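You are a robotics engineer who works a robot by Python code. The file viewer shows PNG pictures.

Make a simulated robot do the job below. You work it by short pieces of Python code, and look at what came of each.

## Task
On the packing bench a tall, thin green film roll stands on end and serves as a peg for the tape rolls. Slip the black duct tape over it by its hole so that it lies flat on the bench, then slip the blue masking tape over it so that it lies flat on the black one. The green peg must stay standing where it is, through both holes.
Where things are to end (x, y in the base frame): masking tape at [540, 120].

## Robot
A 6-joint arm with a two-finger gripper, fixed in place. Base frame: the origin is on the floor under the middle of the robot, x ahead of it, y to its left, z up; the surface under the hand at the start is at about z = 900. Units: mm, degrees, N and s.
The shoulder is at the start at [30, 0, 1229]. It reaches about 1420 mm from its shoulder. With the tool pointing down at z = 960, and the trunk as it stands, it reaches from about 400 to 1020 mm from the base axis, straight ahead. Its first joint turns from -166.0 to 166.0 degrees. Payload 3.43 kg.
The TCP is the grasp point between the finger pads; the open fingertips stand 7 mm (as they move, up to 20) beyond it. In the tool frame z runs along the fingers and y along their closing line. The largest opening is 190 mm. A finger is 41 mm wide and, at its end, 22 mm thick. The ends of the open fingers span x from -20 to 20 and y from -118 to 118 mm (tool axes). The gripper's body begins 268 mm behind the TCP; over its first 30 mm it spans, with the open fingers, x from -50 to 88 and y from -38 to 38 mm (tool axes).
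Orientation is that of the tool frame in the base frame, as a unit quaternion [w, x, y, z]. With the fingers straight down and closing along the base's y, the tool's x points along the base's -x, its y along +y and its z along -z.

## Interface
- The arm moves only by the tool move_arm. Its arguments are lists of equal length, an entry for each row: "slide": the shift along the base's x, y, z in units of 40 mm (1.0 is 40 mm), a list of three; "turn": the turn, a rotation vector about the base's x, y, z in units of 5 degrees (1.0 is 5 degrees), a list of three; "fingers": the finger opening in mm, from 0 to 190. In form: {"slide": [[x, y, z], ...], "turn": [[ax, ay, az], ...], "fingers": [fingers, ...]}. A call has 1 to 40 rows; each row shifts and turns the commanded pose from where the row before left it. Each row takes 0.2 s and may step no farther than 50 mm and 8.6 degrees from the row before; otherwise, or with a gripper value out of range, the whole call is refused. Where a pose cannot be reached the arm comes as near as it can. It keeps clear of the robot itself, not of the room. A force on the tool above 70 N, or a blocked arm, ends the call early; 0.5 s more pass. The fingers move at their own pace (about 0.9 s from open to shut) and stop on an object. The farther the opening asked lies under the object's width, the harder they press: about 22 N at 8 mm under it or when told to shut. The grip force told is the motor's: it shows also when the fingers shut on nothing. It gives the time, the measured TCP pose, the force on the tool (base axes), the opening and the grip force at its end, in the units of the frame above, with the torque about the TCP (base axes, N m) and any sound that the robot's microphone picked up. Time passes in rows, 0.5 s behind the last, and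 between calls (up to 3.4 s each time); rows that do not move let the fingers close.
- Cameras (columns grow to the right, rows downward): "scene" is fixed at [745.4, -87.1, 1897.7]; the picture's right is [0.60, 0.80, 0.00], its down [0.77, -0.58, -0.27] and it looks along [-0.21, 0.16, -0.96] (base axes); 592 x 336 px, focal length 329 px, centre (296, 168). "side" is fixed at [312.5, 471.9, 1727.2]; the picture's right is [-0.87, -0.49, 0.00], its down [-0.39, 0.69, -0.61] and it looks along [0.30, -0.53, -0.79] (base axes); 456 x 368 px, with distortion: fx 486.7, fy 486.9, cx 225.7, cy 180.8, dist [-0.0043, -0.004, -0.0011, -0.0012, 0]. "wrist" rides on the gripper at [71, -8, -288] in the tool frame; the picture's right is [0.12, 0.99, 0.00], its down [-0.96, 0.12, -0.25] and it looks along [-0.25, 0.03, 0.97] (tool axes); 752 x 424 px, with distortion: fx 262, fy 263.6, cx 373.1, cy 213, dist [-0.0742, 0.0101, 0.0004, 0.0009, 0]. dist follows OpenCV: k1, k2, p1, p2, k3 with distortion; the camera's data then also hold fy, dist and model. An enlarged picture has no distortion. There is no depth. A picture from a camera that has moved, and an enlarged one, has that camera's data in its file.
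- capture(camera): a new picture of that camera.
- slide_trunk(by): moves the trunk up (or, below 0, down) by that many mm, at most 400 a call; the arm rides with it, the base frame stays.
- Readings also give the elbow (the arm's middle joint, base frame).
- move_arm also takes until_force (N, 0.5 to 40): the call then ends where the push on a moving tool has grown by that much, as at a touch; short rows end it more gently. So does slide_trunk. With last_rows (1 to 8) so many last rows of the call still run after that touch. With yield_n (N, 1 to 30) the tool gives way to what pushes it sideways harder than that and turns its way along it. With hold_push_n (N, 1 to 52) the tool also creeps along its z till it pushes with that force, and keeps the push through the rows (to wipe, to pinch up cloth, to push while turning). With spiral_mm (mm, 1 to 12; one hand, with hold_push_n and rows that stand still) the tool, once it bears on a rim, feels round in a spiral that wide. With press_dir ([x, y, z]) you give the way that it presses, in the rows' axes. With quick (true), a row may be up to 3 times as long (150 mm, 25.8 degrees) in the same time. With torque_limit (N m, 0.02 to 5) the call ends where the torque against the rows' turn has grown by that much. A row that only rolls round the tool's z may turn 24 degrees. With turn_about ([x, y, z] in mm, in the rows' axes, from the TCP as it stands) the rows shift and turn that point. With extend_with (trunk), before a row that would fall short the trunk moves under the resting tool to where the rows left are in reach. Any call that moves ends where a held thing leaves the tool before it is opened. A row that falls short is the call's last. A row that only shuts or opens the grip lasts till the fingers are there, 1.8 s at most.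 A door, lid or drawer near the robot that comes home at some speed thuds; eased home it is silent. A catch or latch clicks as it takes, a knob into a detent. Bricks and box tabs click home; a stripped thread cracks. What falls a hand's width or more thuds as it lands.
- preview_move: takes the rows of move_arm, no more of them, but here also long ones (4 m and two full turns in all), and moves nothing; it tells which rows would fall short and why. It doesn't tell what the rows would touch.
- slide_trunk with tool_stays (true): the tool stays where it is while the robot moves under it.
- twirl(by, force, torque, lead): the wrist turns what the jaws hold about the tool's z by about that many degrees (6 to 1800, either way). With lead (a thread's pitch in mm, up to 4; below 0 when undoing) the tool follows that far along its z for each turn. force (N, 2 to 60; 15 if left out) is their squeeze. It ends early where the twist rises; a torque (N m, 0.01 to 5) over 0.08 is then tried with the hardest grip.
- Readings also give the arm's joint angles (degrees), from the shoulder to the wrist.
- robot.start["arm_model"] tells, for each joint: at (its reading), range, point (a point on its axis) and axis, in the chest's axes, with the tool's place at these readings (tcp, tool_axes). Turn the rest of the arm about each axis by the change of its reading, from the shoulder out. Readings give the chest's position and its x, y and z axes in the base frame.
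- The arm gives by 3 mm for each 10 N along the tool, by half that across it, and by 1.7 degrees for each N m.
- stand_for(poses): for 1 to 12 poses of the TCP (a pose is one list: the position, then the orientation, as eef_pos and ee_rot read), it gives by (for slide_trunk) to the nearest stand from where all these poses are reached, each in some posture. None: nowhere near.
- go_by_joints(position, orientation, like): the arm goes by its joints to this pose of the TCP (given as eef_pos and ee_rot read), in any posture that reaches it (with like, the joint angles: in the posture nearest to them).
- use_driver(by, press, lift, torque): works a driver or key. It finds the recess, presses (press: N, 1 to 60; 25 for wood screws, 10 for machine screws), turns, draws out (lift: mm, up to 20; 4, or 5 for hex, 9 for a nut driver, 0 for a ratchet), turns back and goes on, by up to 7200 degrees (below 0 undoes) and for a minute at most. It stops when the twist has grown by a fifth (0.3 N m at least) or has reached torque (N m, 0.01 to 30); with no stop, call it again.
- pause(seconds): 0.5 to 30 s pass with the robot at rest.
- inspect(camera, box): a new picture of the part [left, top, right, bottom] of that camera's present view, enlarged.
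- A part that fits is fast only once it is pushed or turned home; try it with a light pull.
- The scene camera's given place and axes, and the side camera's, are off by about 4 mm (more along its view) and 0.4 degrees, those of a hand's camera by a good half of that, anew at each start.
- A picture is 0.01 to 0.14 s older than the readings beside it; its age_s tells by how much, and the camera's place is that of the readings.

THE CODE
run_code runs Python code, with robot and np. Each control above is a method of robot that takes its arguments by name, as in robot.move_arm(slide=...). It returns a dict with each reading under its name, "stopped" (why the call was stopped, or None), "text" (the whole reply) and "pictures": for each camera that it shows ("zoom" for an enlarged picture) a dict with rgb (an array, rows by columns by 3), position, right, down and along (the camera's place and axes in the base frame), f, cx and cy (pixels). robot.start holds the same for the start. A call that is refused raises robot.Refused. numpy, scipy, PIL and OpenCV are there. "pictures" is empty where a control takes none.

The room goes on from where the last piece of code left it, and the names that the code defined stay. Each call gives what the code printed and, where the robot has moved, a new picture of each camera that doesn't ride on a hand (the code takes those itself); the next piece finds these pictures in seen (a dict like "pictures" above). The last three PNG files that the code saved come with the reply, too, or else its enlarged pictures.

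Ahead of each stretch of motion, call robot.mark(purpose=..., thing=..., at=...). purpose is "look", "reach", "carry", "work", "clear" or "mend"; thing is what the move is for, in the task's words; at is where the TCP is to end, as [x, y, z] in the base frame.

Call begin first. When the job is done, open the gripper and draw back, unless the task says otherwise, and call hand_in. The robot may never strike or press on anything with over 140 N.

Request:
begin()

```text
The code runs in /workdir/runs/start0.
time_s: 0.0
eef_pos: [598.6, 381.2, 1170.9]
ee_rot: [0.0, 0.0, 1.0, 0.0]
wrist_force: [0.7, 0.0, 0.0]
ft_torque: [-0.06, 0.01, -0.01]
grip_width: 189.9
finger_force: 0.0
joint angles: [-33.9, 24.3, 0.0, 90.8, 0.0, 64.9, 33.9]
elbow: [257.7, 152.4, 1729.4]
trunk travel left (down, up): [-206.0, 234.0]
chest position: [2.1, 0.1, 1227.4]
chest axes: [[1.0, -0.0001, -0.0007], [0.0001, 1.0, -0.0001], [0.0007, 0.0001, 1.0]]
at 0 s; pictures: scene, side
```

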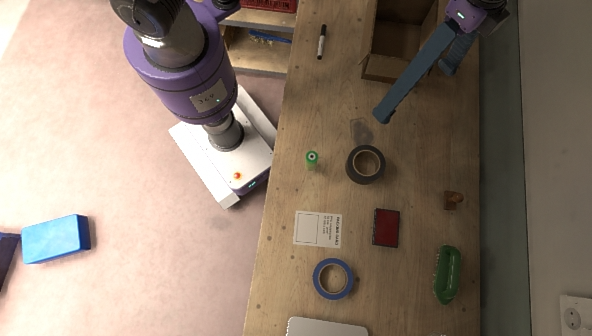

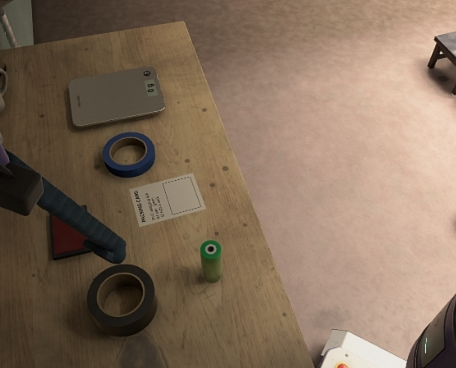

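```python
import numpy as np, cv2
from PIL import Image
print(robot.start.keys())
for k,v in robot.start['pictures'].items():
    print(k,{a:b for a,b in v.items() if a!='rgb'})
print(robot.start['arm_model'])
def save(p,name):
    Image.fromarray(np.asarray(p['rgb']).astype(np.uint8)).save(name)
z1=robot.inspect(camera='scene',box=[290,130,400,200])
z2=robot.inspect(camera='side',box=[75,225,240,350])
w=robot.capture(camera='wrist')
for n,z in (('z1',z1),('z2',z2),('w',w)):
    for k,v in z['pictures'].items():
        print(n,k,v['rgb'].shape,{a:b for a,b in v.items() if a!='rgb'})
        save(v,n+'.png')
```

```text
dict_keys(['stopped', 'text', 'time_s', 'eef_pos', 'ee_rot', 'wrist_force', 'ft_torque', 'grip_width', 'finger_force', 'joint angles', 'elbow', 'trunk travel left (down, up)', 'chest position', 'chest axes', 'pictures', 'arm_model'])
scene {'position': array([ 745.4,  -87.1, 1897.7]), 'right': array([0.5968, 0.8024, 0.    ]), 'down': array([ 0.7734, -0.5752, -0.2665]), 'along': array([-0.2138,  0.159 , -0.9638]), 'f': 329.1, 'cx': 296.0, 'cy': 168.0, 'age_s': 0.048}
wrist {'position': array([ 528.2,  373.5, 1459.6]), 'right': array([-1.195e-01,  9.928e-01,  2.000e-04]), 'down': array([0.9618, 0.1157, 0.2482]), 'along': array([ 0.2464,  0.0298, -0.9687]), 'f': 262.0, 'cx': 373.1, 'cy': 213.0, 'fy': 263.6, 'dist': array([-0.0742,  0.0101,  0.0004,  0.0009,  0.    ]), 'model': 'radial', 'age_s': 0.041}
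side {'position': array([ 312.5,  471.9, 1727.2]), 'right': array([-0.8698, -0.4934,  0.    ]), 'down': array([-0.3905,  0.6885, -0.6111]), 'along': array([ 0.3015, -0.5315, -0.7916]), 'f': 486.7, 'cx': 225.7, 'cy': 180.8, 'fy': 486.9, 'dist': array([-0.0043, -0.004 , -0.0011, -0.0012,  0.    ]), 'model': 'radial', 'age_s': 0.074}
{'at': [-33.9, 24.32, 0.0, 90.78, 0.0, 64.9, 33.91], 'range': [[-164.0, 164.0], [-84.0, 118.0], [0.0, 0.0], [2.0, 147.0], [-164.0, 164.0], [-115.0, 115.0], [-172.0, 172.0]], 'point': [[29.3, -0.1, -176.5], [29.1, -0.1, 1.5], [87.5, 39.2, 157.4], [257.7, 153.7, 502.6], [377.0, 233.9, 485.0], [596.8, 381.6, 361.2], [596.9, 381.6, 291.2]], 'axis': [[0.0007, 0.0001, -1.0], [-0.5578, 0.83, -0.0003], [0.0, 0.0, 0.0], [-0.5578, 0.83, -0.0003], [0.7519, 0.5052, -0.4237], [-0.5578, 0.83, -0.0004], [0.0008, 0.0001, -1.0]], 'slides': [False, False, False, False, False, False, False], 'tcp': [597.1, 381.6, -53.8], 'tool_axes': [[-1.0, 0.0, -0.0008], [0.0, 1.0, 0.0001], [0.0008, 0.0001, -1.0]]}
z1 zoom (336, 592, 3) {'position': array([ 745.4,  -87.1, 1897.7]), 'right': array([0.5968, 0.8024, 0.    ]), 'down': array([ 0.7734, -0.5752, -0.2665]), 'along': array([-0.2138,  0.159 , -0.9638]), 'f': 1579.9, 'cx': 60.8, 'cy': 182.4, 'age_s': 0.048}
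z2 zoom (373, 456, 3) {'position': array([ 312.5,  471.9, 1727.2]), 'right': array([-0.8698, -0.4934,  0.    ]), 'down': array([-0.3905,  0.6885, -0.6111]), 'along': array([ 0.3015, -0.5315, -0.7916]), 'f': 1344.2, 'cx': 416.2, 'cy': -108.9, 'age_s': 0.074}
w wrist (424, 752, 3) {'position': array([ 528.2,  373.5, 1459.6]), 'right': array([-1.195e-01,  9.928e-01,  2.000e-04]), 'down': array([0.9618, 0.1157, 0.2482]), 'along': array([ 0.2464,  0.0298, -0.9687]), 'f': 262.0, 'cx': 373.1, 'cy': 213.0, 'fy': 263.6, 'dist': array([-0.0742,  0.0101,  0.0004,  0.0009,  0.    ]), 'model': 'radial', 'age_s': 0.041}
at 0 s; pictures: z1.png, z2.png, w.png
```

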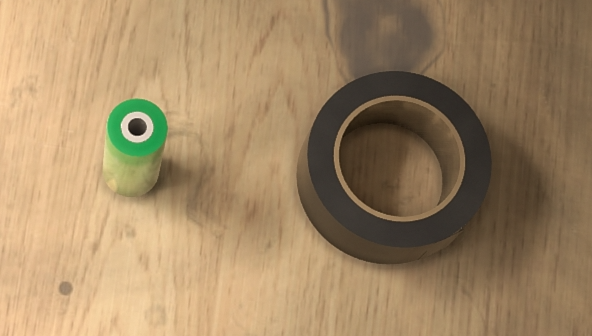

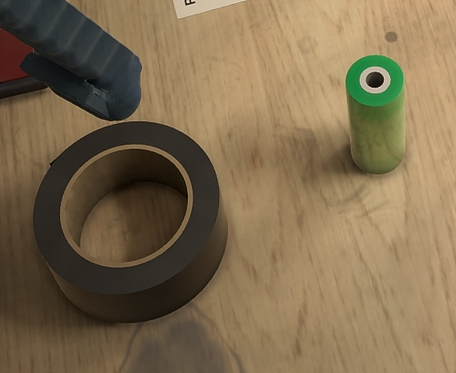

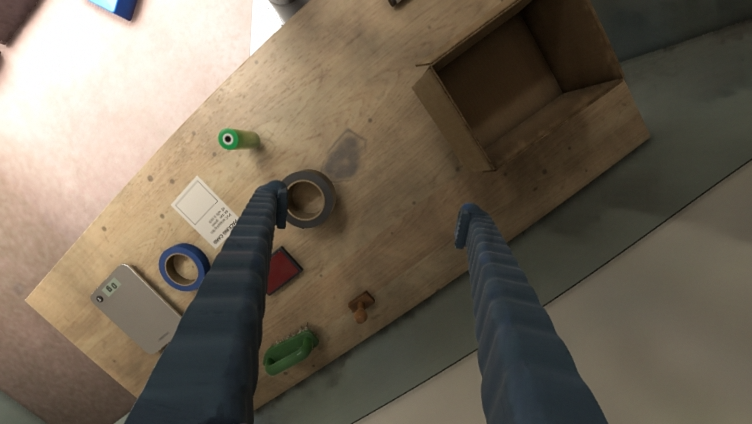

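```python
def cam(p): return p
def ray(p,u,v):
    f=p['f']; fy=p.get('fy',f)
    if 'dist' in p:
        K=np.array([[f,0,p['cx']],[0,fy,p['cy']],[0,0,1.]])
        x,y=cv2.undistortPoints(np.array([[[u,v]]],float),K,np.array(p['dist'],float))[0,0]
    else:
        x=(u-p['cx'])/f; y=(v-p['cy'])/fy
    d=np.array(p['along'])+x*np.array(p['right'])+y*np.array(p['down'])
    return np.array(p['position'],float),d/np.linalg.norm(d)
def onz(p,u,v,z):
    o,d=ray(p,u,v); return o+d*(z-o[2])/d[2]
def tri(rs):
    A=np.zeros((3,3));b=np.zeros(3)
    for o,d in rs:
        M=np.eye(3)-np.outer(d,d);A+=M;b+=M@o
    x=np.linalg.solve(A,b)
    return x,[np.linalg.norm(np.cross(x-o,d)) for o,d in rs]
def proj(p,P):
    P=np.atleast_2d(P)-np.array(p['position'])
    X=P@np.array(p['right']);Y=P@np.array(p['down']);Z=P@np.array(p['along'])
    x=X/Z;y=Y/Z
    if 'dist' in p:
        k1,k2,p1,p2,k3=p['dist'];r2=x*x+y*y;s=1+k1*r2+k2*r2**2+k3*r2**3
        x,y=x*s+2*p1*x*y+p2*(r2+2*x*x),y*s+p1*(r2+2*y*y)+2*p2*x*y
    return np.c_[p['cx']+p['f']*x,p['cy']+p.get('fy',p['f'])*y]
def zoom(c,box):
    return robot.inspect(camera=c,box=box)['pictures']['zoom']
Z1=z1['pictures']['zoom'];Z2=z2['pictures']['zoom'];W0=w['pictures']['wrist']
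print('peg top',tri([ray(Z1,137,127),ray(Z2,374.5,79.5)]))
print('peg top',tri([ray(Z1,137,127),ray(Z2,374.5,79.5),ray(W0,227.5,138.5)]))
print('black top',tri([ray(Z1,399.5,158),ray(Z2,127,206)]))
B1=zoom('scene',[285,250,385,307]);B2=zoom('side',[85,120,175,193]); P3=zoom('wrist',[140,110,370,300])
save(B1,'b1.png');save(B2,'b2.png');save(P3,'p3.png')
```

```text
peg top (array([543.09283065, 119.66749125, 990.03838876]), [np.float64(0.7097313731928053), np.float64(0.709731373192776)])
peg top (array([543.28960995, 118.84052479, 992.68235374]), [np.float64(1.1569746607530755), np.float64(1.9943528843449738), np.float64(2.138628203606523)])
black top (array([647.13605765, 250.69788687, 941.77883127]), [np.float64(1.1311425503162738), np.float64(1.1311425503163421)])
at 0 s; pictures: b1.png, b2.png, p3.png
```

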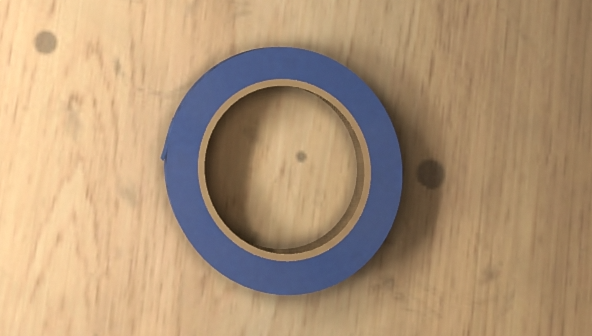

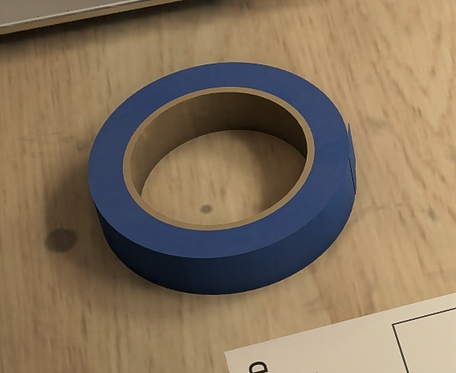

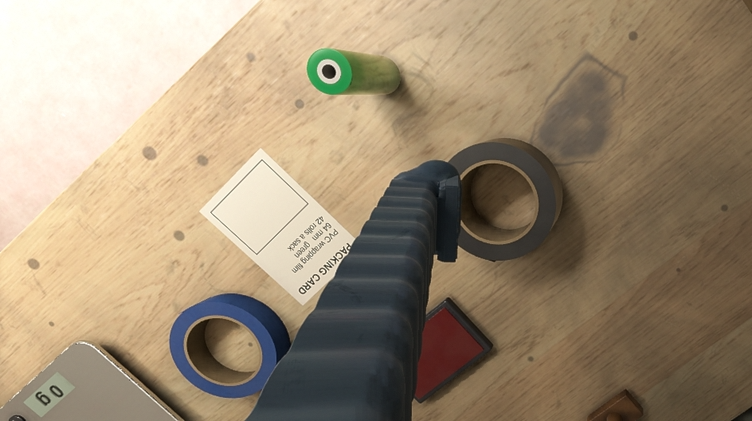

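```python
np.set_printoptions(precision=1,suppress=True)
print(tri([ray(B1,301,156),ray(B2,206,209)]),tri([ray(B1,301,156),ray(B2,206,209),ray(P3,250,344)]))
print(tri([ray(B1,430,174),ray(B2,60,241)]))
print(tri([ray(Z1,65,288),ray(Z2,391,36)]),tri([ray(Z1,65,288),ray(Z2,391,36),ray(P3,299,103)]))
print('blue top',tri([ray(B1,284,170),ray(B2,219,158.5)]),tri([ray(B1,284,170),ray(B2,219,158.5),ray(P3,223,351)]))
print('peg top',tri([ray(Z1,137,127),ray(Z2,374.5,79.5),ray(P3,329,72)]))
def circ(p,pts,z):
    P=np.array([onz(p,u,v,z)[:2] for u,v in pts])
    A=np.c_[2*P,np.ones(len(P))];s=np.linalg.lstsq(A,(P**2).sum(1),rcond=None)[0]
    r=np.sqrt(s[2]+s[0]**2+s[1]**2);return s[:2],round(2*r,1),np.linalg.norm(P-s[:2],axis=1)-r
print('black outer',circ(Z1,[(308,155),(491,160),(395,71),(402,247)],943))
print('black inner',circ(Z1,[(339,155),(460,160),(397,100),(402,217)],943))
print('black outer',circ(Z2,[(33,215),(219,198),(135,121),(120,294)],943))
print('blue outer',circ(B1,[(165,168),(403,172),(280,46),(286,295)],918))
print('blue inner',circ(B1,[(205,168),(364,172),(282,86),(286,254)],918))
print('peg',circ(Z1,[(107,127),(167,127),(137,98),(137,156)],991))
for z in (885,890,895,900):
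    print(z,'blue bottom',np.linalg.norm(onz(B2,215,294,z)[:2]-circ(B2,[(88,165),(350,155),(225,62),(210,258)],918)[0]), 'black bottom',np.linalg.norm(onz(Z2,135,323,z)[:2]-circ(Z2,[(33,215),(219,198),(135,121),(120,294)],942)[0]),'peg',np.linalg.norm(onz(Z2,378,174,z)[:2]-[543,119.7]))
```

```text
(array([852.3, -24.6, 894.8]), [np.float64(1.5686193781448714), np.float64(1.5686193781447937)]) (array([852. , -24.6, 900.4]), [np.float64(1.050495390852435), np.float64(4.113318870732271), np.float64(3.649509441036719)])
(array([896.8,  21.1, 894.4]), [np.float64(1.3984423740954461), np.float64(1.3984423740954364)])
(array([580.7,  37.7, 895.1]), [np.float64(0.8820118612537843), np.float64(0.8820118612535325)]) (array([581.2,  37.1, 898.2]), [np.float64(1.046530481406159), np.float64(2.3246282593543803), np.float64(2.307894329996251)])
blue top (array([849.8, -36.7, 917.9]), [np.float64(1.7104626437458492), np.float64(1.7104626437456645)]) (array([849.5, -36.5, 924.1]), [np.float64(1.1204384855451803), np.float64(4.582344108348897), np.float64(4.051714470626852)])
peg top (array([543.7, 118.9, 992.2]), [np.float64(0.7560049353114333), np.float64(2.054870298737855), np.float64(2.1155571989333914)])
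black outer (array([647.9, 251.2]), np.float64(115.3), array([-0.1, -0.1,  0.1,  0.1]))
black inner (array([648. , 251.1]), np.float64(76.4), array([-0.2, -0.2,  0.2,  0.2]))
black outer (array([646.8, 249.4]), np.float64(115.4), array([-0.1, -0.1,  0.1,  0.1]))
blue outer (array([850.6, -35.2]), np.float64(113.7), array([ 0.2,  0.2, -0.2, -0.2]))
blue inner (array([850.9, -35.1]), np.float64(76.3), array([-0.1, -0.1,  0.1,  0.1]))
peg (array([543.8, 119.9]), np.float64(36.3), array([-0.1, -0.1,  0.1,  0.1]))
885 blue bottom 49.94391690482468 black bottom 54.891993285513635 peg 13.297468319672697
890 blue bottom 53.841890037086806 black bottom 56.75895376496251 peg 15.717328381692838
895 blue bottom 57.76977373411091 black bottom 58.64118126923827 peg 18.137226323321137
900 blue bottom 61.72185787360817 black bottom 60.53725176560609 peg 20.557148767495082
at 0 s; pictures: none, as the robot has not moved
```

```python
S0=robot.start['pictures']['scene']
for n,(u,v,z) in dict(scale1=(289,317,915),scale2=(366,325,915),pad1=(375,208,910),pad2=(400,211,910),pad3=(372,245,910),box1=(362,77,1000),box2=(410,85,1000),green=(440,250,930)).items():
    print(n,onz(S0,u,v,z))
F1=zoom('wrist',[220,160,345,240]);F2=zoom('wrist',[410,185,535,265]);F3=zoom('side',[50,200,140,275])
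save(F1,'f1.png');save(F2,'f2.png');save(F3,'f3.png')
```

```text
scale1 [ 857.5 -194.5  915. ]
scale2 [999.5 -37.3 915. ]
pad1 [768.7 192.2 910. ]
pad2 [820.4 246.6 910. ]
pad3 [846.4 114.8 910. ]
box1 [ 434.8  396.  1000. ]
box2 [ 543.   495.6 1000. ]
green [970.9 257.4 930. ]
at 0 s; pictures: f1.png, f2.png, f3.png
```

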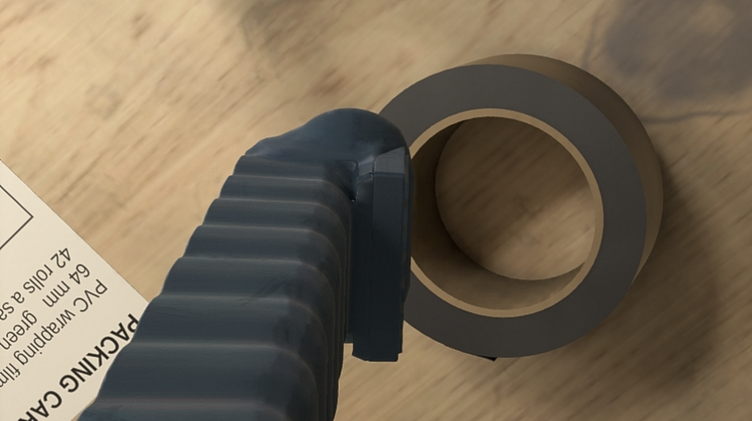

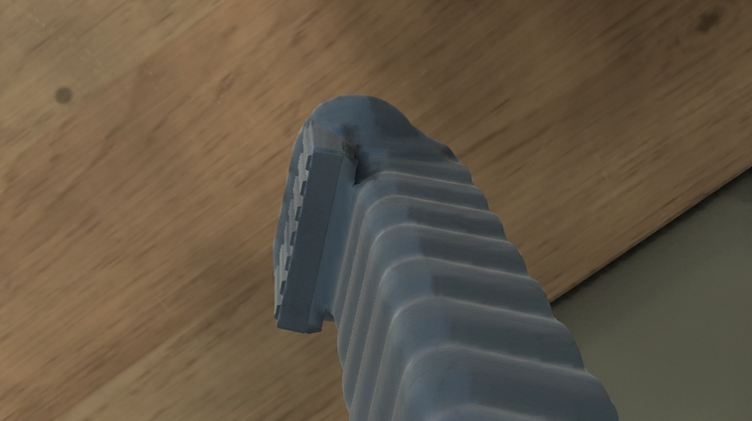

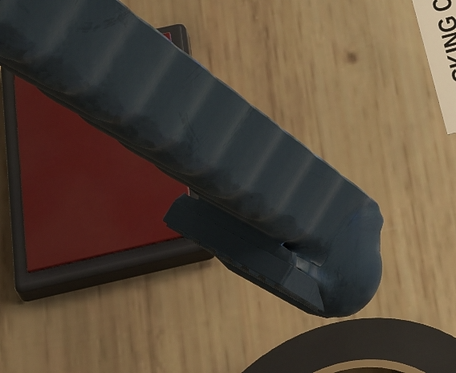

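```python
from scipy.spatial.transform import Rotation as Rot
state={'pos':np.array(robot.start['eef_pos'],float),'f':190.}
def show(r):
    print({k:r[k] for k in ('stopped','time_s','eef_pos','ee_rot','wrist_force','ft_torque','grip_width','finger_force') if k in r})
    ex=[l for l in r['text'].splitlines() if 'sound' in l.lower() or 'heard' in l.lower()]
    if ex: print(ex)
def path_rows(pts,vmax=40,blend=40,acc=14):
    # rounded polyline with eased speed; returns row steps in mm
    pts=[np.array(p,float) for p in pts]
    dense=[pts[0]]
    for i in range(1,len(pts)-1):
        a,b,c=pts[i-1],pts[i],pts[i+1]
        la,lc=np.linalg.norm(b-a),np.linalg.norm(c-b)
        p0=b+(a-b)/la*min(blend,la*.5);p2=b+(c-b)/lc*min(blend,lc*.5)
        for t in np.linspace(0,1,15): dense.append((1-t)**2*p0+2*t*(1-t)*b+t*t*p2)
    dense.append(pts[-1]);dense=np.array(dense)
    s=np.r_[0,np.cumsum(np.linalg.norm(np.diff(dense,axis=0),axis=1))];L=s[-1]
    n=1
    while True:
        v=np.array([min(vmax,acc*(i+.6),acc*(n-i-.4)) for i in range(n)])
        if v.sum()>=L:break
        n+=1
    ss=np.r_[0,np.cumsum(v)]*L/v.sum()
    P=np.c_[[np.interp(ss,s,dense[:,k]) for k in range(3)]].T
    return np.diff(P,axis=0)
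def go(way,fingers=None,vmax=40,blend=40,acc=14,fspan=(0,1),**kw):
    st=path_rows([state['pos']]+list(way),vmax,blend,acc);n=len(st)
    f1=state['f'] if fingers is None else fingers
    t=np.clip((np.arange(1,n+1)/n-fspan[0])/(fspan[1]-fspan[0]),0,1)
    fs=state['f']+(f1-state['f'])*t
    r=robot.move_arm(slide=(st/40).tolist(),turn=[[0,0,0]]*n,fingers=[float(x) for x in fs],**kw)
    state['f']=f1
    state['pos']=np.array(r['eef_pos'],float) if r['stopped'] else np.array(way[-1],float)
    show(r);return r
robot.mark(purpose='reach',thing='black duct tape',at=[647,250,928])
r=go([[647,250,1000]],fingers=155)
W1=robot.capture(camera='wrist')['pictures']['wrist'];save(W1,'w1.png')
print(r['text'])
```

```text
{'stopped': None, 'time_s': 3.0, 'eef_pos': [645.8, 251.8, 1002.1], 'ee_rot': [-0.001, -0.001, 1.0, 0.002], 'wrist_force': [0.2, -0.2, 0.7], 'ft_torque': [0.02, 0.0, -0.03], 'grip_width': 154.8, 'finger_force': 0.0}
time_s: 3.0
eef_pos: [645.8, 251.8, 1002.1]
ee_rot: [-0.001, -0.001, 1.0, 0.002]
wrist_force: [0.2, -0.2, 0.7]
ft_torque: [0.02, 0.0, -0.03]
grip_width: 154.8
finger_force: 0.0
joint angles: [-22.1, 30.9, 0.0, 104.6, 0.3, 44.4, 21.8]
elbow: [337.4, 123.4, 1694.3]
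joints allow a turn about the tool's z of: [150.0, -190.0]
trunk travel left (down, up): [-206.0, 234.0]
chest position: [2.1, 0.1, 1227.4]
chest axes: [[1.0, -0.0001, -0.0006], [0.0001, 1.0, -0.0001], [0.0006, 0.0001, 1.0]]
at 3 s; pictures: scene, side, w1.png
```

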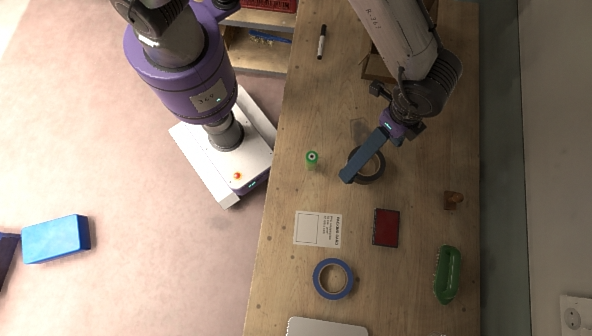

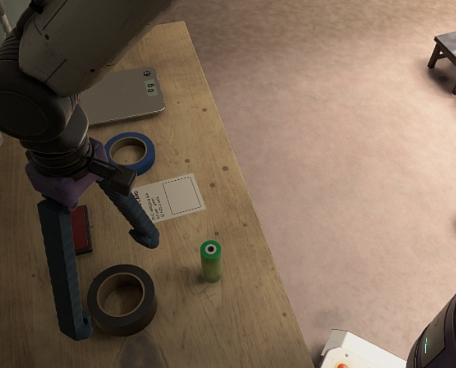

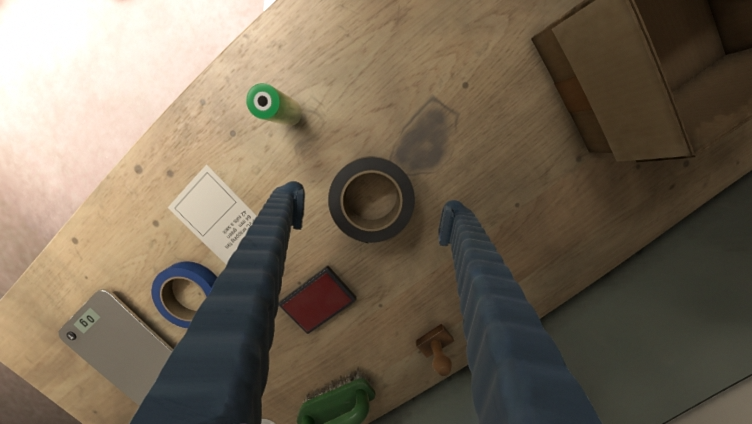

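```python
V1=zoom('wrist',[275,145,470,255]);V2=zoom('wrist',[205,70,345,150])
save(V1,'v1.png');save(V2,'v2.png')
print({a:b for a,b in V1.items() if a!='rgb'})
print(robot.capture(camera='wrist')['text'])
```

```text
{'position': array([ 576.5,  242.4, 1289.8]), 'right': array([-0.1,  1. ,  0. ]), 'down': array([1. , 0.1, 0.2]), 'along': array([ 0.2,  0. , -1. ]), 'f': 992.6, 'cx': 378.8, 'cy': 260.3, 'age_s': 0.038}
taken
at 3 s; pictures: v1.png, v2.png
```

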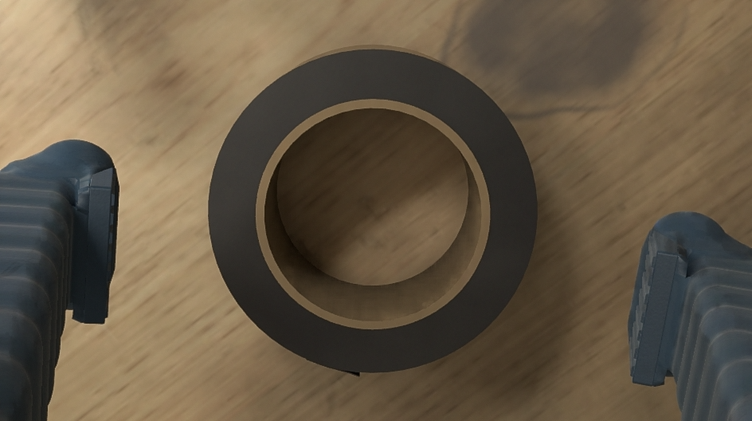

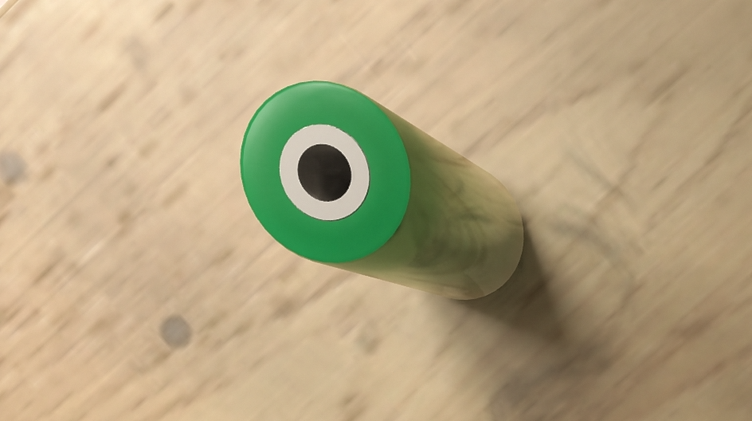

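```python
for z in (942,945,948,951):
    print(z,circ(V1,[(208,212),(537,214),(373,49),(373,372)],z),circ(V1,[(265,214),(482,215),(373,108),(373,321)],z))
for z in (894,897,900,903):
    print(z,circ(V1,[(277,190),(468,190),(373,285)],z))
print('peg',tri([ray(V2,324.5,172.5),ray(P3,329,72)]),tri([ray(V2,324.5,172.5),ray(P3,329,72),ray(Z1,137,127),ray(Z2,374.5,79.5)]))
print('knot',tri([ray(V2,175,331),ray(P3,299,103)]),tri([ray(V2,175,331),ray(Z1,65,288),ray(Z2,391,36),ray(P3,299,103)]))
for z in (990,995,1000): print(z,onz(V2,324.5,172.5,z),circ(V2,[(241,160),(411,183),(317,81),(333,263)],z))
print('pads',onz(V1,119,175,990),onz(V1,114,270,990),onz(V1,641,245,990),onz(V1,629,335,990))
print('pads',onz(V1,106,323,1020),onz(V1,112,183,1020),onz(V1,636,384,1020),onz(V1,657,252,1020))
```

```text
942 (array([648.6, 250.3]), np.float64(117.6), array([-0., -0.,  0.,  0.])) (array([648.7, 250.7]), np.float64(77.6), array([-0., -0.,  0.,  0.]))
945 (array([648. , 250.3]), np.float64(116.6), array([-0., -0.,  0.,  0.])) (array([648.1, 250.6]), np.float64(77.0), array([-0., -0.,  0.,  0.]))
948 (array([647.4, 250.2]), np.float64(115.6), array([-0., -0.,  0.,  0.])) (array([647.5, 250.5]), np.float64(76.3), array([-0., -0.,  0.,  0.]))
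951 (array([646.8, 250.1]), np.float64(114.6), array([-0., -0.,  0.,  0.])) (array([646.8, 250.5]), np.float64(75.6), array([-0., -0.,  0.,  0.]))
894 (array([648.8, 250.2]), np.float64(77.2), array([ 0., -0.,  0.]))
897 (array([648.2, 250.2]), np.float64(76.7), array([ 0., -0., -0.]))
900 (array([647.7, 250.1]), np.float64(76.1), array([ 0., -0.,  0.]))
903 (array([647.1, 250. ]), np.float64(75.5), array([ 0., -0.,  0.]))
peg (array([ 544.3,  125.9, 1008.8]), [np.float64(0.16953126006880315), np.float64(0.16953126006888394)]) (array([543.4, 119.1, 992.6]), [np.float64(1.0635634064598376), np.float64(2.2885751225022974), np.float64(0.9707817408356043), np.float64(1.8803407979961355)])
knot (array([580.3,  47.6, 919.4]), [np.float64(0.10986643284104078), np.float64(0.1098664328411489)]) (array([581. ,  37.1, 898.5]), [np.float64(0.5624409778919707), np.float64(1.208983515218814), np.float64(2.358820385134534), np.float64(2.219643032418487)])
990 [542.  117.9 990. ] (array([542.2, 118.3]), np.float64(37.2), array([-0., -0.,  0.,  0.]))
995 [542.6 120.  995. ] (array([542.7, 120.4]), np.float64(36.6), array([-0., -0.,  0.,  0.]))
1000 [ 543.1  122.1 1000. ] (array([543.3, 122.5]), np.float64(36.0), array([-0., -0.,  0.,  0.]))
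pads [634.9 171.  990. ] [665.  171.1 990. ] [637.6 333.1 990. ] [667.  334.7 990. ]
pads [ 672.   176.8 1020. ] [ 631.5  176.3 1020. ] [ 672.5  330.2 1020. ] [ 632.9  328.9 1020. ]
at 3 s; pictures: none, as the robot has not moved
```

```python
G1=zoom('side',[105,200,181,261]);G2=zoom('side',[40,290,116,351]);G3=zoom('scene',[310,145,409,201])
save(G1,'g1.png');save(G2,'g2.png');save(G3,'g3.png')
for dz in (10,20,30):
    z=1170.9+dz
    print(dz,onz(F1,404,174,z)-[598.6,381.2,1170.9],onz(F1,398,361,z)-[598.6,381.2,1170.9],onz(F2,313,153,z)-[598.6,381.2,1170.9],onz(F2,278,328,z)-[598.6,381.2,1170.9])
```

```text
10 [-10.8 -95.4  10. ] [ 30.6 -95.2  10. ] [-10.   98.8  10. ] [30.3 99.3 10. ]
20 [-12.9 -92.3  20. ] [ 27. -92.  20.] [-12.2  95.   20. ] [26.7 95.5 20. ]
30 [-15.1 -89.1  30. ] [ 23.3 -88.9  30. ] [-14.4  91.2  30. ] [23.1 91.6 30. ]
at 3 s; pictures: g1.png, g2.png, g3.png
```

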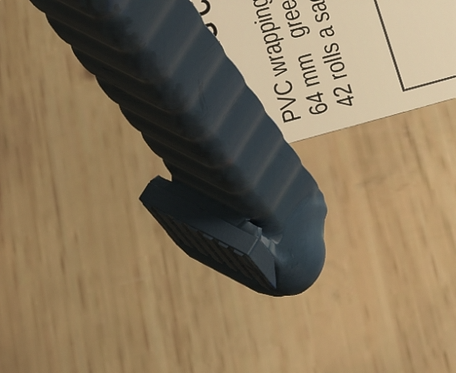

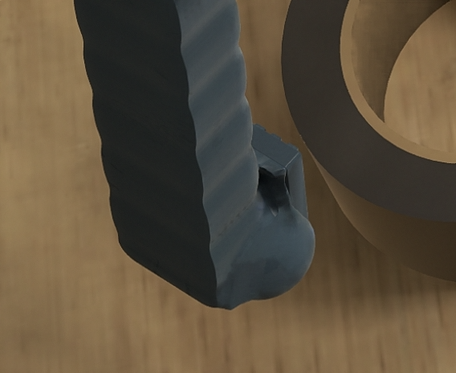

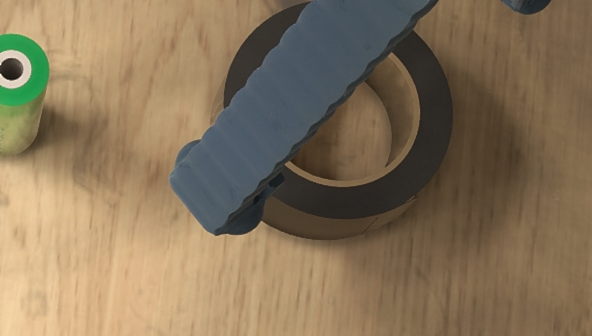

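```python
for z in (990,1000,1010):
    print(z,onz(G3,169,180,z),onz(G3,217,236,z),'|',onz(G2,119,243,z),onz(G2,218,307,z))
print(tri([ray(G1,139,199),ray(V1,106,323)]),tri([ray(G1,247,252),ray(V1,112,183)]))
print(tri([ray(G2,300,151),ray(V1,657,252)]))
```

```text
990 [632.4 146.8 990. ] [667.2 147.9 990. ] | [672.5 357.4 990. ] [639.3 357.8 990. ]
1000 [ 633.6  144.2 1000. ] [ 668.1  145.3 1000. ] | [ 667.6  359.  1000. ] [ 634.9  359.3 1000. ]
1010 [ 634.9  141.6 1010. ] [ 668.9  142.7 1010. ] | [ 662.7  360.5 1010. ] [ 630.4  360.8 1010. ]
(array([ 670.5,  176.7, 1022.1]), [np.float64(0.9376428514799607), np.float64(0.9376428514799467)]) (array([ 629.2,  179.1, 1031.2]), [np.float64(0.016738961765907296), np.float64(0.01673896176592698)])
(array([ 629.4,  324.3, 1032.6]), [np.float64(1.0174669915068275), np.float64(1.0174669915065875)])
at 3 s; pictures: none, as the robot has not moved
```

```python
state['pos']=np.array(r['eef_pos'],float)
robot.mark(purpose='reach',thing='black duct tape',at=[643.5,250,926])
r=go([[643.5,250,926]],fingers=142,vmax=25,acc=10,fspan=(0.4,1))
def grip(f,n=1):
    r=robot.move_arm(slide=[[0,0,0]]*n,turn=[[0,0,0]]*n,fingers=[f]*n);state['f']=f;show(r);return r
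if not r['stopped'] and np.linalg.norm(r['wrist_force'])<4:
    r=grip(102,2)
V3=zoom('wrist',[275,145,470,255]);save(V3,'v3.png')
G4=zoom('side',[60,240,190,345]);save(G4,'g4.png')
```

```text
{'stopped': None, 'time_s': 4.6, 'eef_pos': [642.7, 250.5, 925.0], 'ee_rot': [0.0, -0.002, 1.0, -0.002], 'wrist_force': [0.1, 0.6, 0.5], 'ft_torque': [-0.03, -0.01, 0.06], 'grip_width': 141.7, 'finger_force': 0.0}
{'stopped': None, 'time_s': 5.5, 'eef_pos': [642.6, 248.8, 923.7], 'ee_rot': [-0.001, -0.002, 1.0, -0.002], 'wrist_force': [-0.9, 0.2, 2.2], 'ft_torque': [0.4, -0.06, 0.09], 'grip_width': 121.3, 'finger_force': 22.0}
at 5 s; pictures: scene, side, v3.png, g4.png
```

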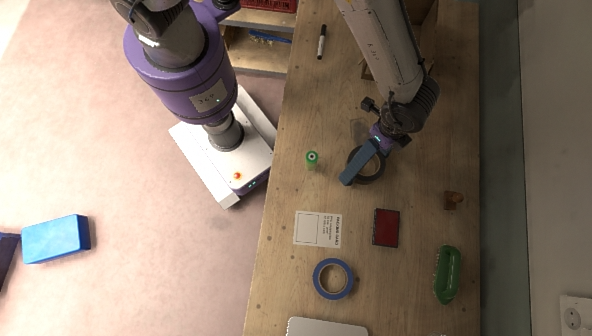

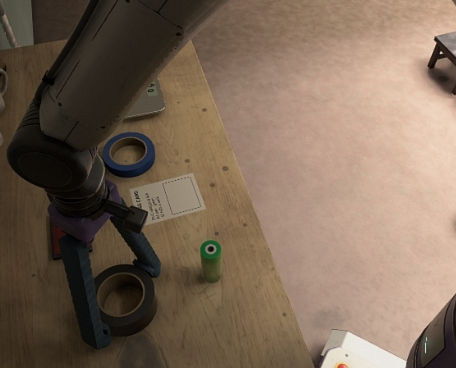

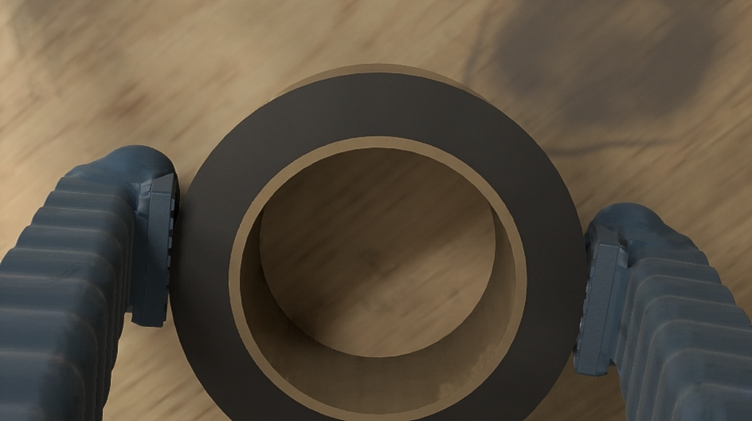

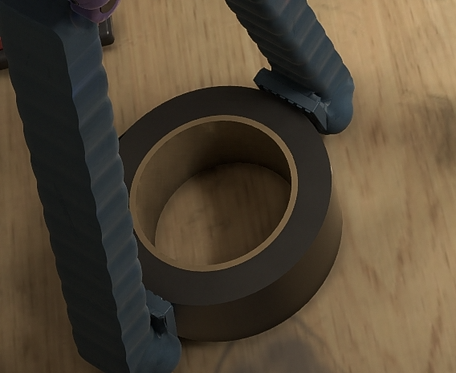

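```python
state['pos']=np.array(r['eef_pos'],float)
robot.mark(purpose='carry',thing='black duct tape',at=[538,119,924])
r=go([[642.6,249,1045],[538,119,1045]],vmax=32,acc=9,blend=55)
V4=zoom('wrist',[260,140,490,290]);save(V4,'v4.png')
G5=zoom('side',[140,170,290,295]);save(G5,'g5.png')
G6=zoom('scene',[262,115,372,180]);save(G6,'g6.png')
```

```text
{'stopped': None, 'time_s': 8.1, 'eef_pos': [539.2, 118.0, 1047.6], 'ee_rot': [0.0, -0.002, 1.0, -0.001], 'wrist_force': [0.8, -0.4, -2.6], 'ft_torque': [0.01, 0.01, -0.03], 'grip_width': 121.3, 'finger_force': 21.7}
at 8 s; pictures: scene, side, v4.png, g5.png, g6.png
```

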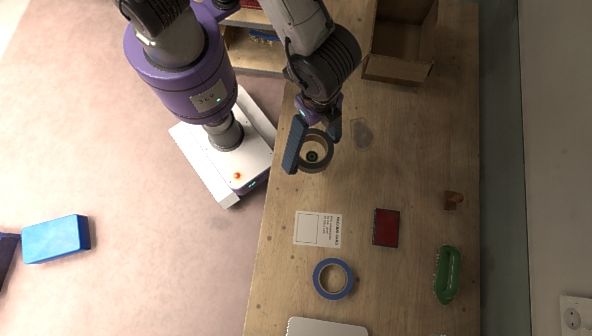

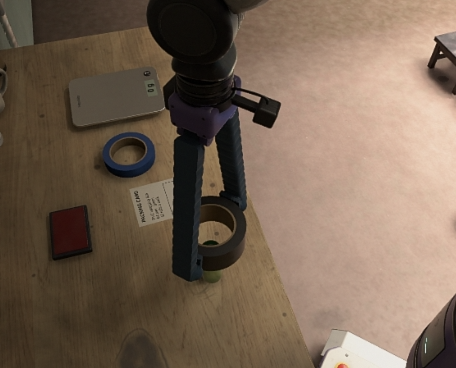

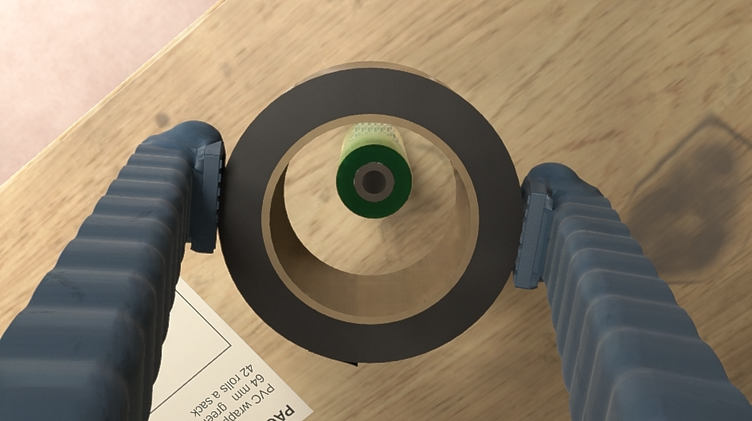

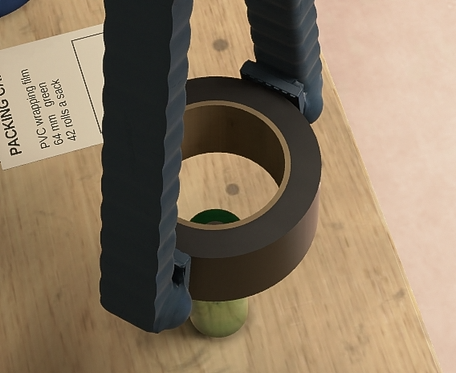

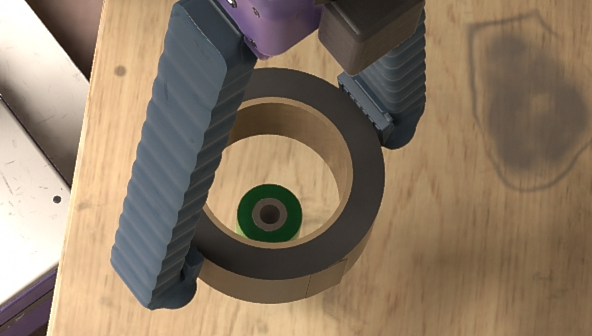

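```python
print('hole top',circ(V4,[(271,216),(472,218),(371,122),(371,317)],1071))
print('hole bottom',circ(V4,[(284,190),(456,190),(370,274)],1023))
print('peg',onz(V4,374,181,995),circ(V4,[(336,181),(412,181),(374,143),(374,218)],995))
```

```text
hole top (array([542.6, 119.5]), np.float64(76.6), array([-0.1, -0.1,  0.1,  0.1]))
hole bottom (array([542.3, 118.8]), np.float64(76.3), array([ 0., -0.,  0.]))
peg [543.  120.8 995. ] (array([543. , 120.8]), np.float64(36.8), array([-0.1, -0.1,  0.1,  0.1]))
at 8 s; pictures: none, as the robot has not moved
```

```python
state['pos']=np.array([538.7,118.3,1046.0])
r=go([[539,119.5,932]],vmax=22,acc=8)
if not r['stopped']:
    r=go([[539,119.5,920]],vmax=3,acc=5,until_force=4)
V5=zoom('wrist',[260,140,490,290]);save(V5,'v5.png')
G7=zoom('side',[140,205,290,330]);save(G7,'g7.png')
```

```text
{'stopped': None, 'time_s': 10.0, 'eef_pos': [539.3, 120.7, 932.6], 'ee_rot': [-0.001, -0.002, 1.0, -0.002], 'wrist_force': [-0.6, 0.4, -3.0], 'ft_torque': [0.01, 0.02, -0.01], 'grip_width': 121.3, 'finger_force': 22.0}
{'stopped': "stopped in row 4: the force on the tool changed by as much as was asked; the commanded pose now lies on the row's line, as far along as the tool got", 'time_s': 11.4, 'eef_pos': [538.3, 119.1, 924.4], 'ee_rot': [0.0, -0.002, 1.0, -0.002], 'wrist_force': [0.8, 0.1, -0.8], 'ft_torque': [-0.1, -0.02, -0.03], 'grip_width': 121.3, 'finger_force': 21.8}
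at 11 s; pictures: scene, side, v5.png, g7.png
```

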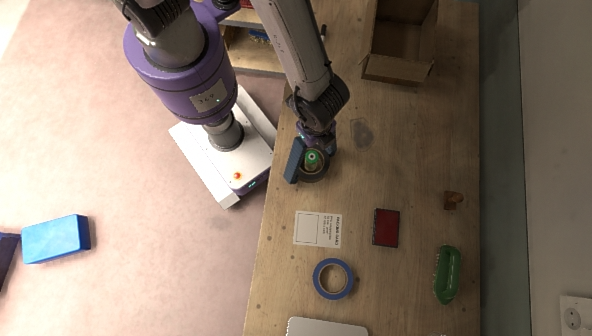

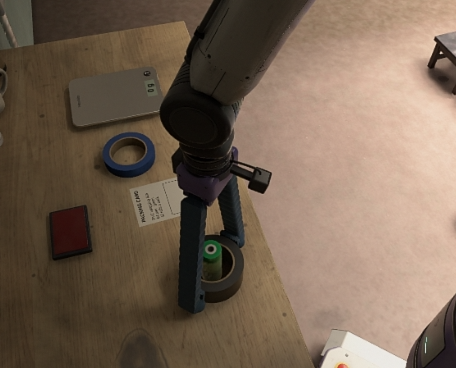

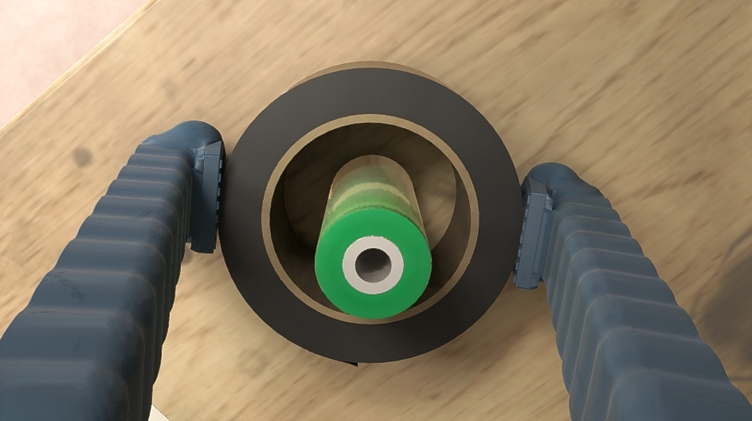

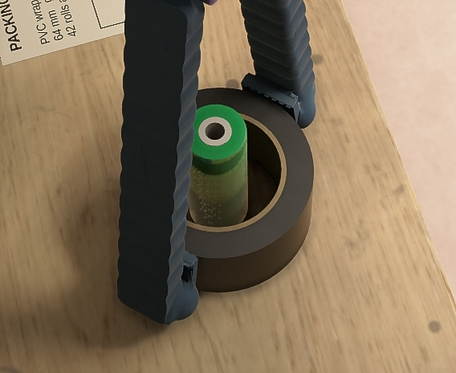

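```python
robot.mark(purpose='clear',thing='black duct tape',at=[538,119,1035])
r=grip(150,1)
state['pos']=np.array(r['eef_pos'],float)
robot.mark(purpose='reach',thing='blue masking tape',at=[846,-36,920])
r=go([[538.5,119,1035],[800,-13,1035],[846,-36,970]],vmax=42,acc=12,blend=45)
V6=zoom('wrist',[260,130,490,280]);save(V6,'v6.png')
G8=zoom('side',[150,215,280,320]);save(G8,'g8.png')
G9=zoom('side',[60,80,190,185]);save(G9,'g9.png')
```

```text
{'stopped': None, 'time_s': 12.0, 'eef_pos': [538.4, 118.8, 924.8], 'ee_rot': [-0.001, -0.002, 1.0, -0.002], 'wrist_force': [0.1, 0.4, -0.1], 'ft_torque': [-0.01, -0.01, 0.03], 'grip_width': 149.6, 'finger_force': 0.0}
{'stopped': None, 'time_s': 15.3, 'eef_pos': [846.7, -34.7, 970.7], 'ee_rot': [-0.002, -0.001, 1.0, -0.001], 'wrist_force': [-0.2, 0.5, 0.2], 'ft_torque': [-0.01, -0.03, -0.01], 'grip_width': 149.6, 'finger_force': 0.1}
at 15 s; pictures: scene, side, v6.png, g8.png, g9.png
```

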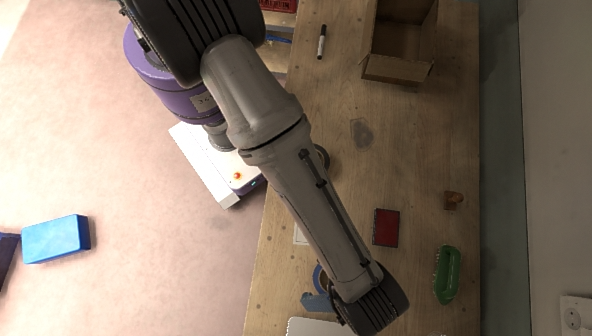

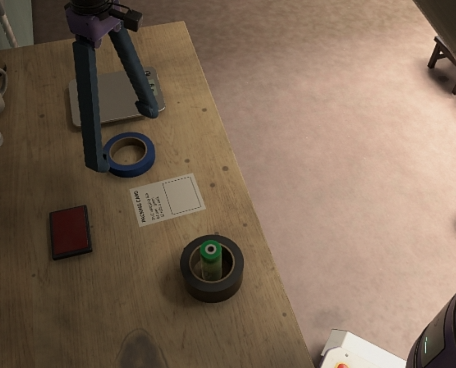

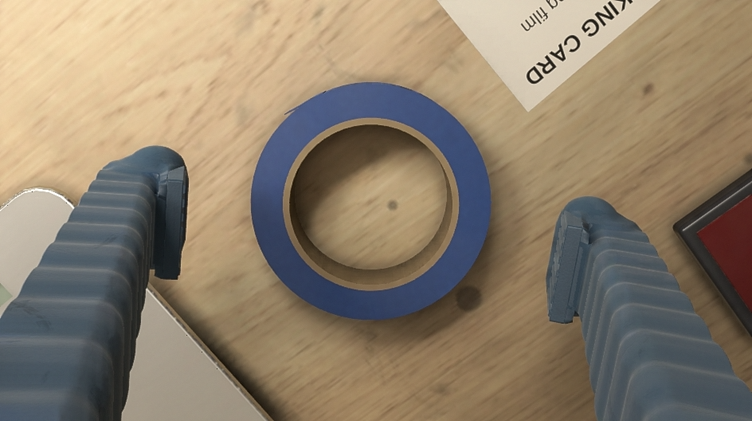

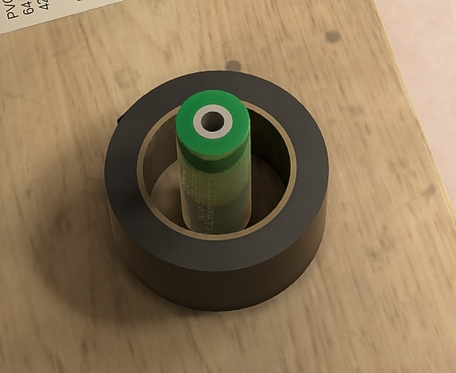

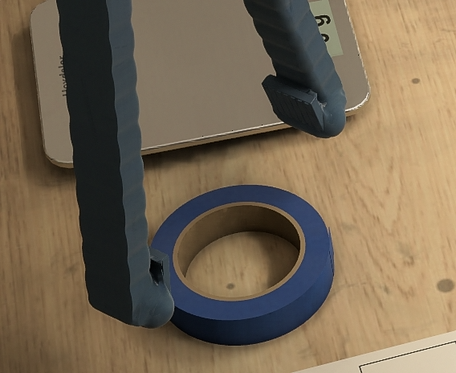

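```python
for z in (921,924,927):
    print(z,circ(V6,[(251,200),(492,203),(372,82),(371,320)],z),circ(V6,[(290,203),(452,205),(371,125),(371,284)],z))
print('scale edge',onz(V6,150,286,915),onz(V6,272,420,915),onz(V6,70,200,915))
print('black in hand offset', circ(V5,[(271,216),(472,218),(371,122),(371,317)],948)[0]-[538.3,119.1])
```

```text
921 (array([845.8, -34.6]), np.float64(114.7), array([-0.2, -0.2,  0.2,  0.2])) (array([846.2, -34.8]), np.float64(77.0), array([-0., -0.,  0.,  0.]))
924 (array([845.2, -34.7]), np.float64(113.7), array([-0.2, -0.2,  0.2,  0.2])) (array([845.6, -34.9]), np.float64(76.3), array([-0., -0.,  0.,  0.]))
927 (array([844.5, -34.8]), np.float64(112.7), array([-0.2, -0.2,  0.2,  0.2])) (array([844.9, -35. ]), np.float64(75.6), array([-0., -0.,  0.,  0.]))
scale edge [ 900.7 -138.7  915. ] [966.5 -72.1 915. ] [ 861.8 -179.1  915. ]
black in hand offset [4.1 1.6]
at 15 s; pictures: none, as the robot has not moved
```

```python
state['pos']=np.array(r['eef_pos'],float)
robot.mark(purpose='reach',thing='blue masking tape',at=[841.5,-36.3,920.5])
r=go([[841.5,-36.3,920.5]],fingers=138,vmax=18,acc=8,fspan=(0.4,1))
if not r['stopped'] and np.linalg.norm(r['wrist_force'])<4:
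    r=grip(100,2)
V7=zoom('wrist',[260,140,490,290]);save(V7,'v7.png')
G10=zoom('side',[80,110,180,191]);save(G10,'g10.png')
```

```text
{'stopped': None, 'time_s': 16.8, 'eef_pos': [840.2, -36.2, 918.0], 'ee_rot': [-0.001, -0.001, 1.0, 0.0], 'wrist_force': [-0.3, 0.2, -0.7], 'ft_torque': [-0.03, 0.02, 0.01], 'grip_width': 137.4, 'finger_force': 0.1}
{'stopped': None, 'time_s': 17.5, 'eef_pos': [840.8, -36.1, 919.5], 'ee_rot': [-0.001, -0.001, 1.0, 0.001], 'wrist_force': [-0.3, 0.1, 0.1], 'ft_torque': [0.04, 0.02, -0.01], 'grip_width': 110.0, 'finger_force': 20.2}
at 18 s; pictures: scene, side, v7.png, g10.png
```

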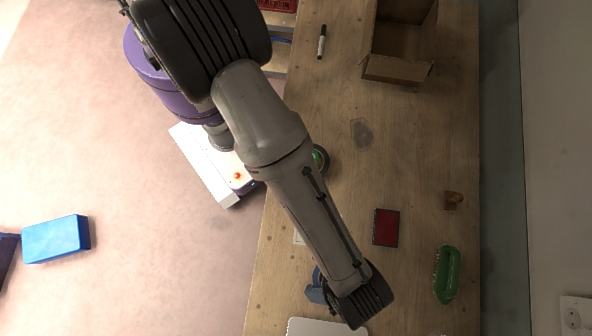

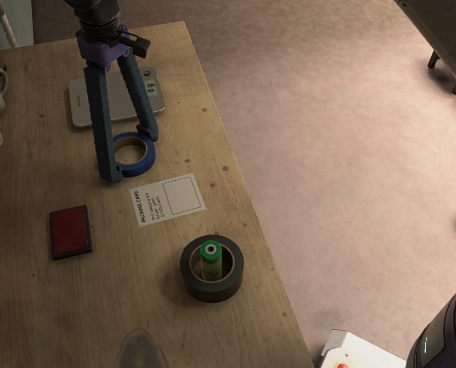

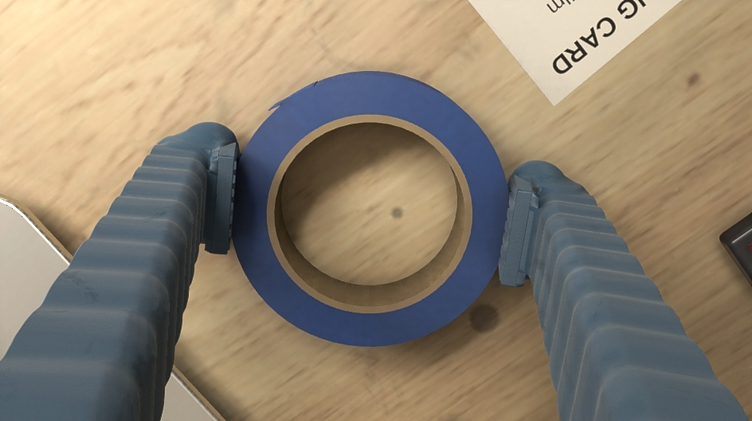

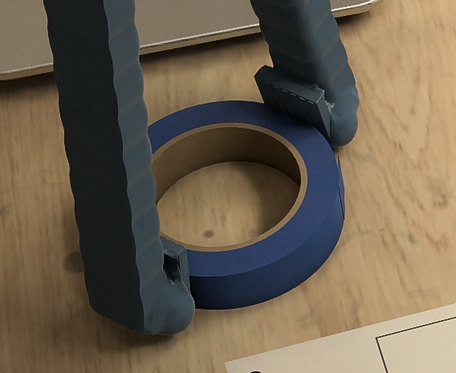

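```python
print(circ(V7,[(274,213),(465,215),(370,122),(370,306)],924)[0]-np.array(r['eef_pos'][:2]))
state['pos']=np.array(r['eef_pos'],float)
robot.mark(purpose='carry',thing='blue masking tape',at=[538,119,967.5])
r=go([[840.8,-36.1,975],[740,15,1042],[538,119,1042]],vmax=36,acc=9,blend=45)
V8=zoom('wrist',[260,140,490,290]);save(V8,'v8.png')
G11=zoom('side',[140,180,290,305]);save(G11,'g11.png')
G12=zoom('scene',[262,120,372,185]);save(G12,'g12.png')
```

```text
[7.3 0.1]
{'stopped': None, 'time_s': 21.0, 'eef_pos': [537.5, 117.3, 1043.1], 'ee_rot': [0.0, -0.001, 1.0, 0.0], 'wrist_force': [-0.9, 0.1, -1.8], 'ft_torque': [0.0, -0.05, 0.04], 'grip_width': 110.0, 'finger_force': 20.7}
at 21 s; pictures: scene, side, v8.png, g11.png, g12.png
```

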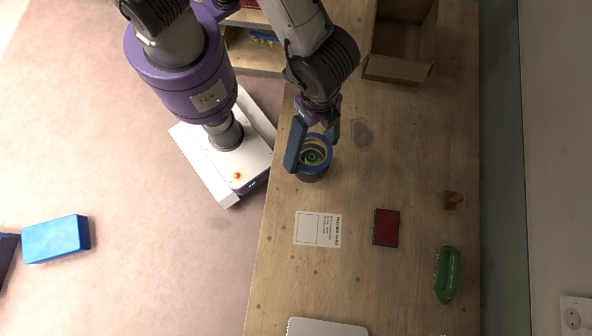

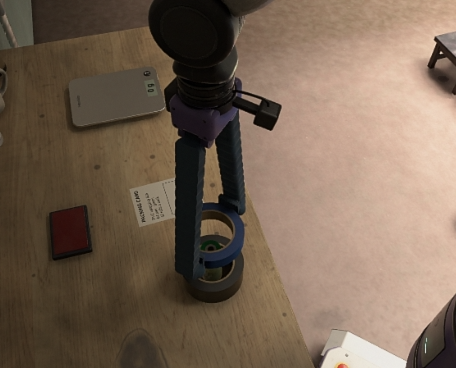

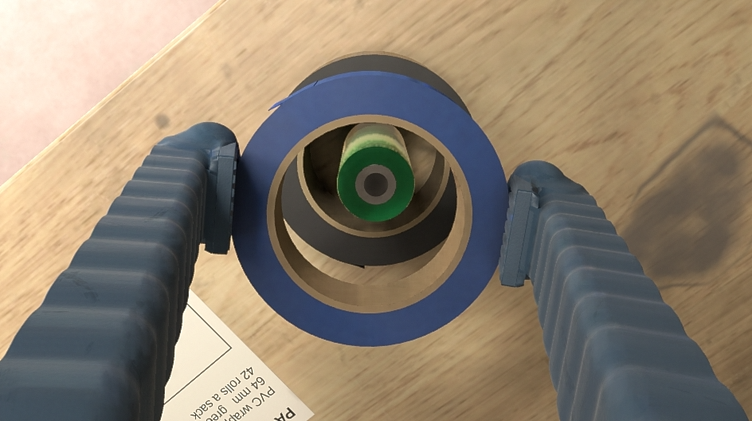

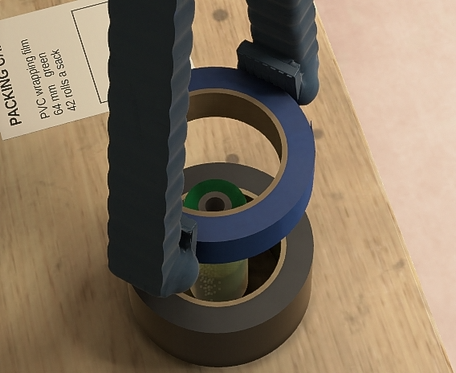

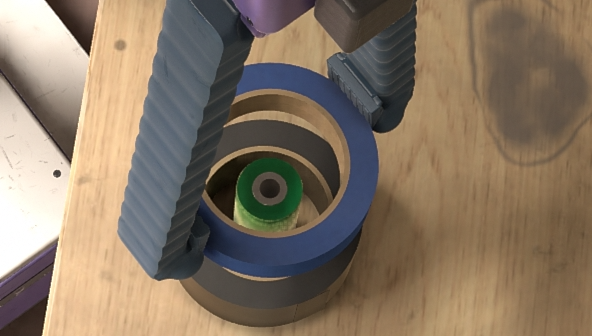

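```python
print('blue hole',circ(V8,[(274,213),(465,215),(370,122),(370,306)],1047.5))
print('peg',onz(V8,376,183,995))
print('black',circ(V8,[(302,155),(446,165),(372,231)],948))
```

```text
blue hole (array([545.6, 119.4]), np.float64(77.6), array([ 0.,  0., -0., -0.]))
peg [543.  122.1 995. ]
black (array([541.9, 121.2]), np.float64(77.7), array([ 0., -0.,  0.]))
at 21 s; pictures: none, as the robot has not moved
```

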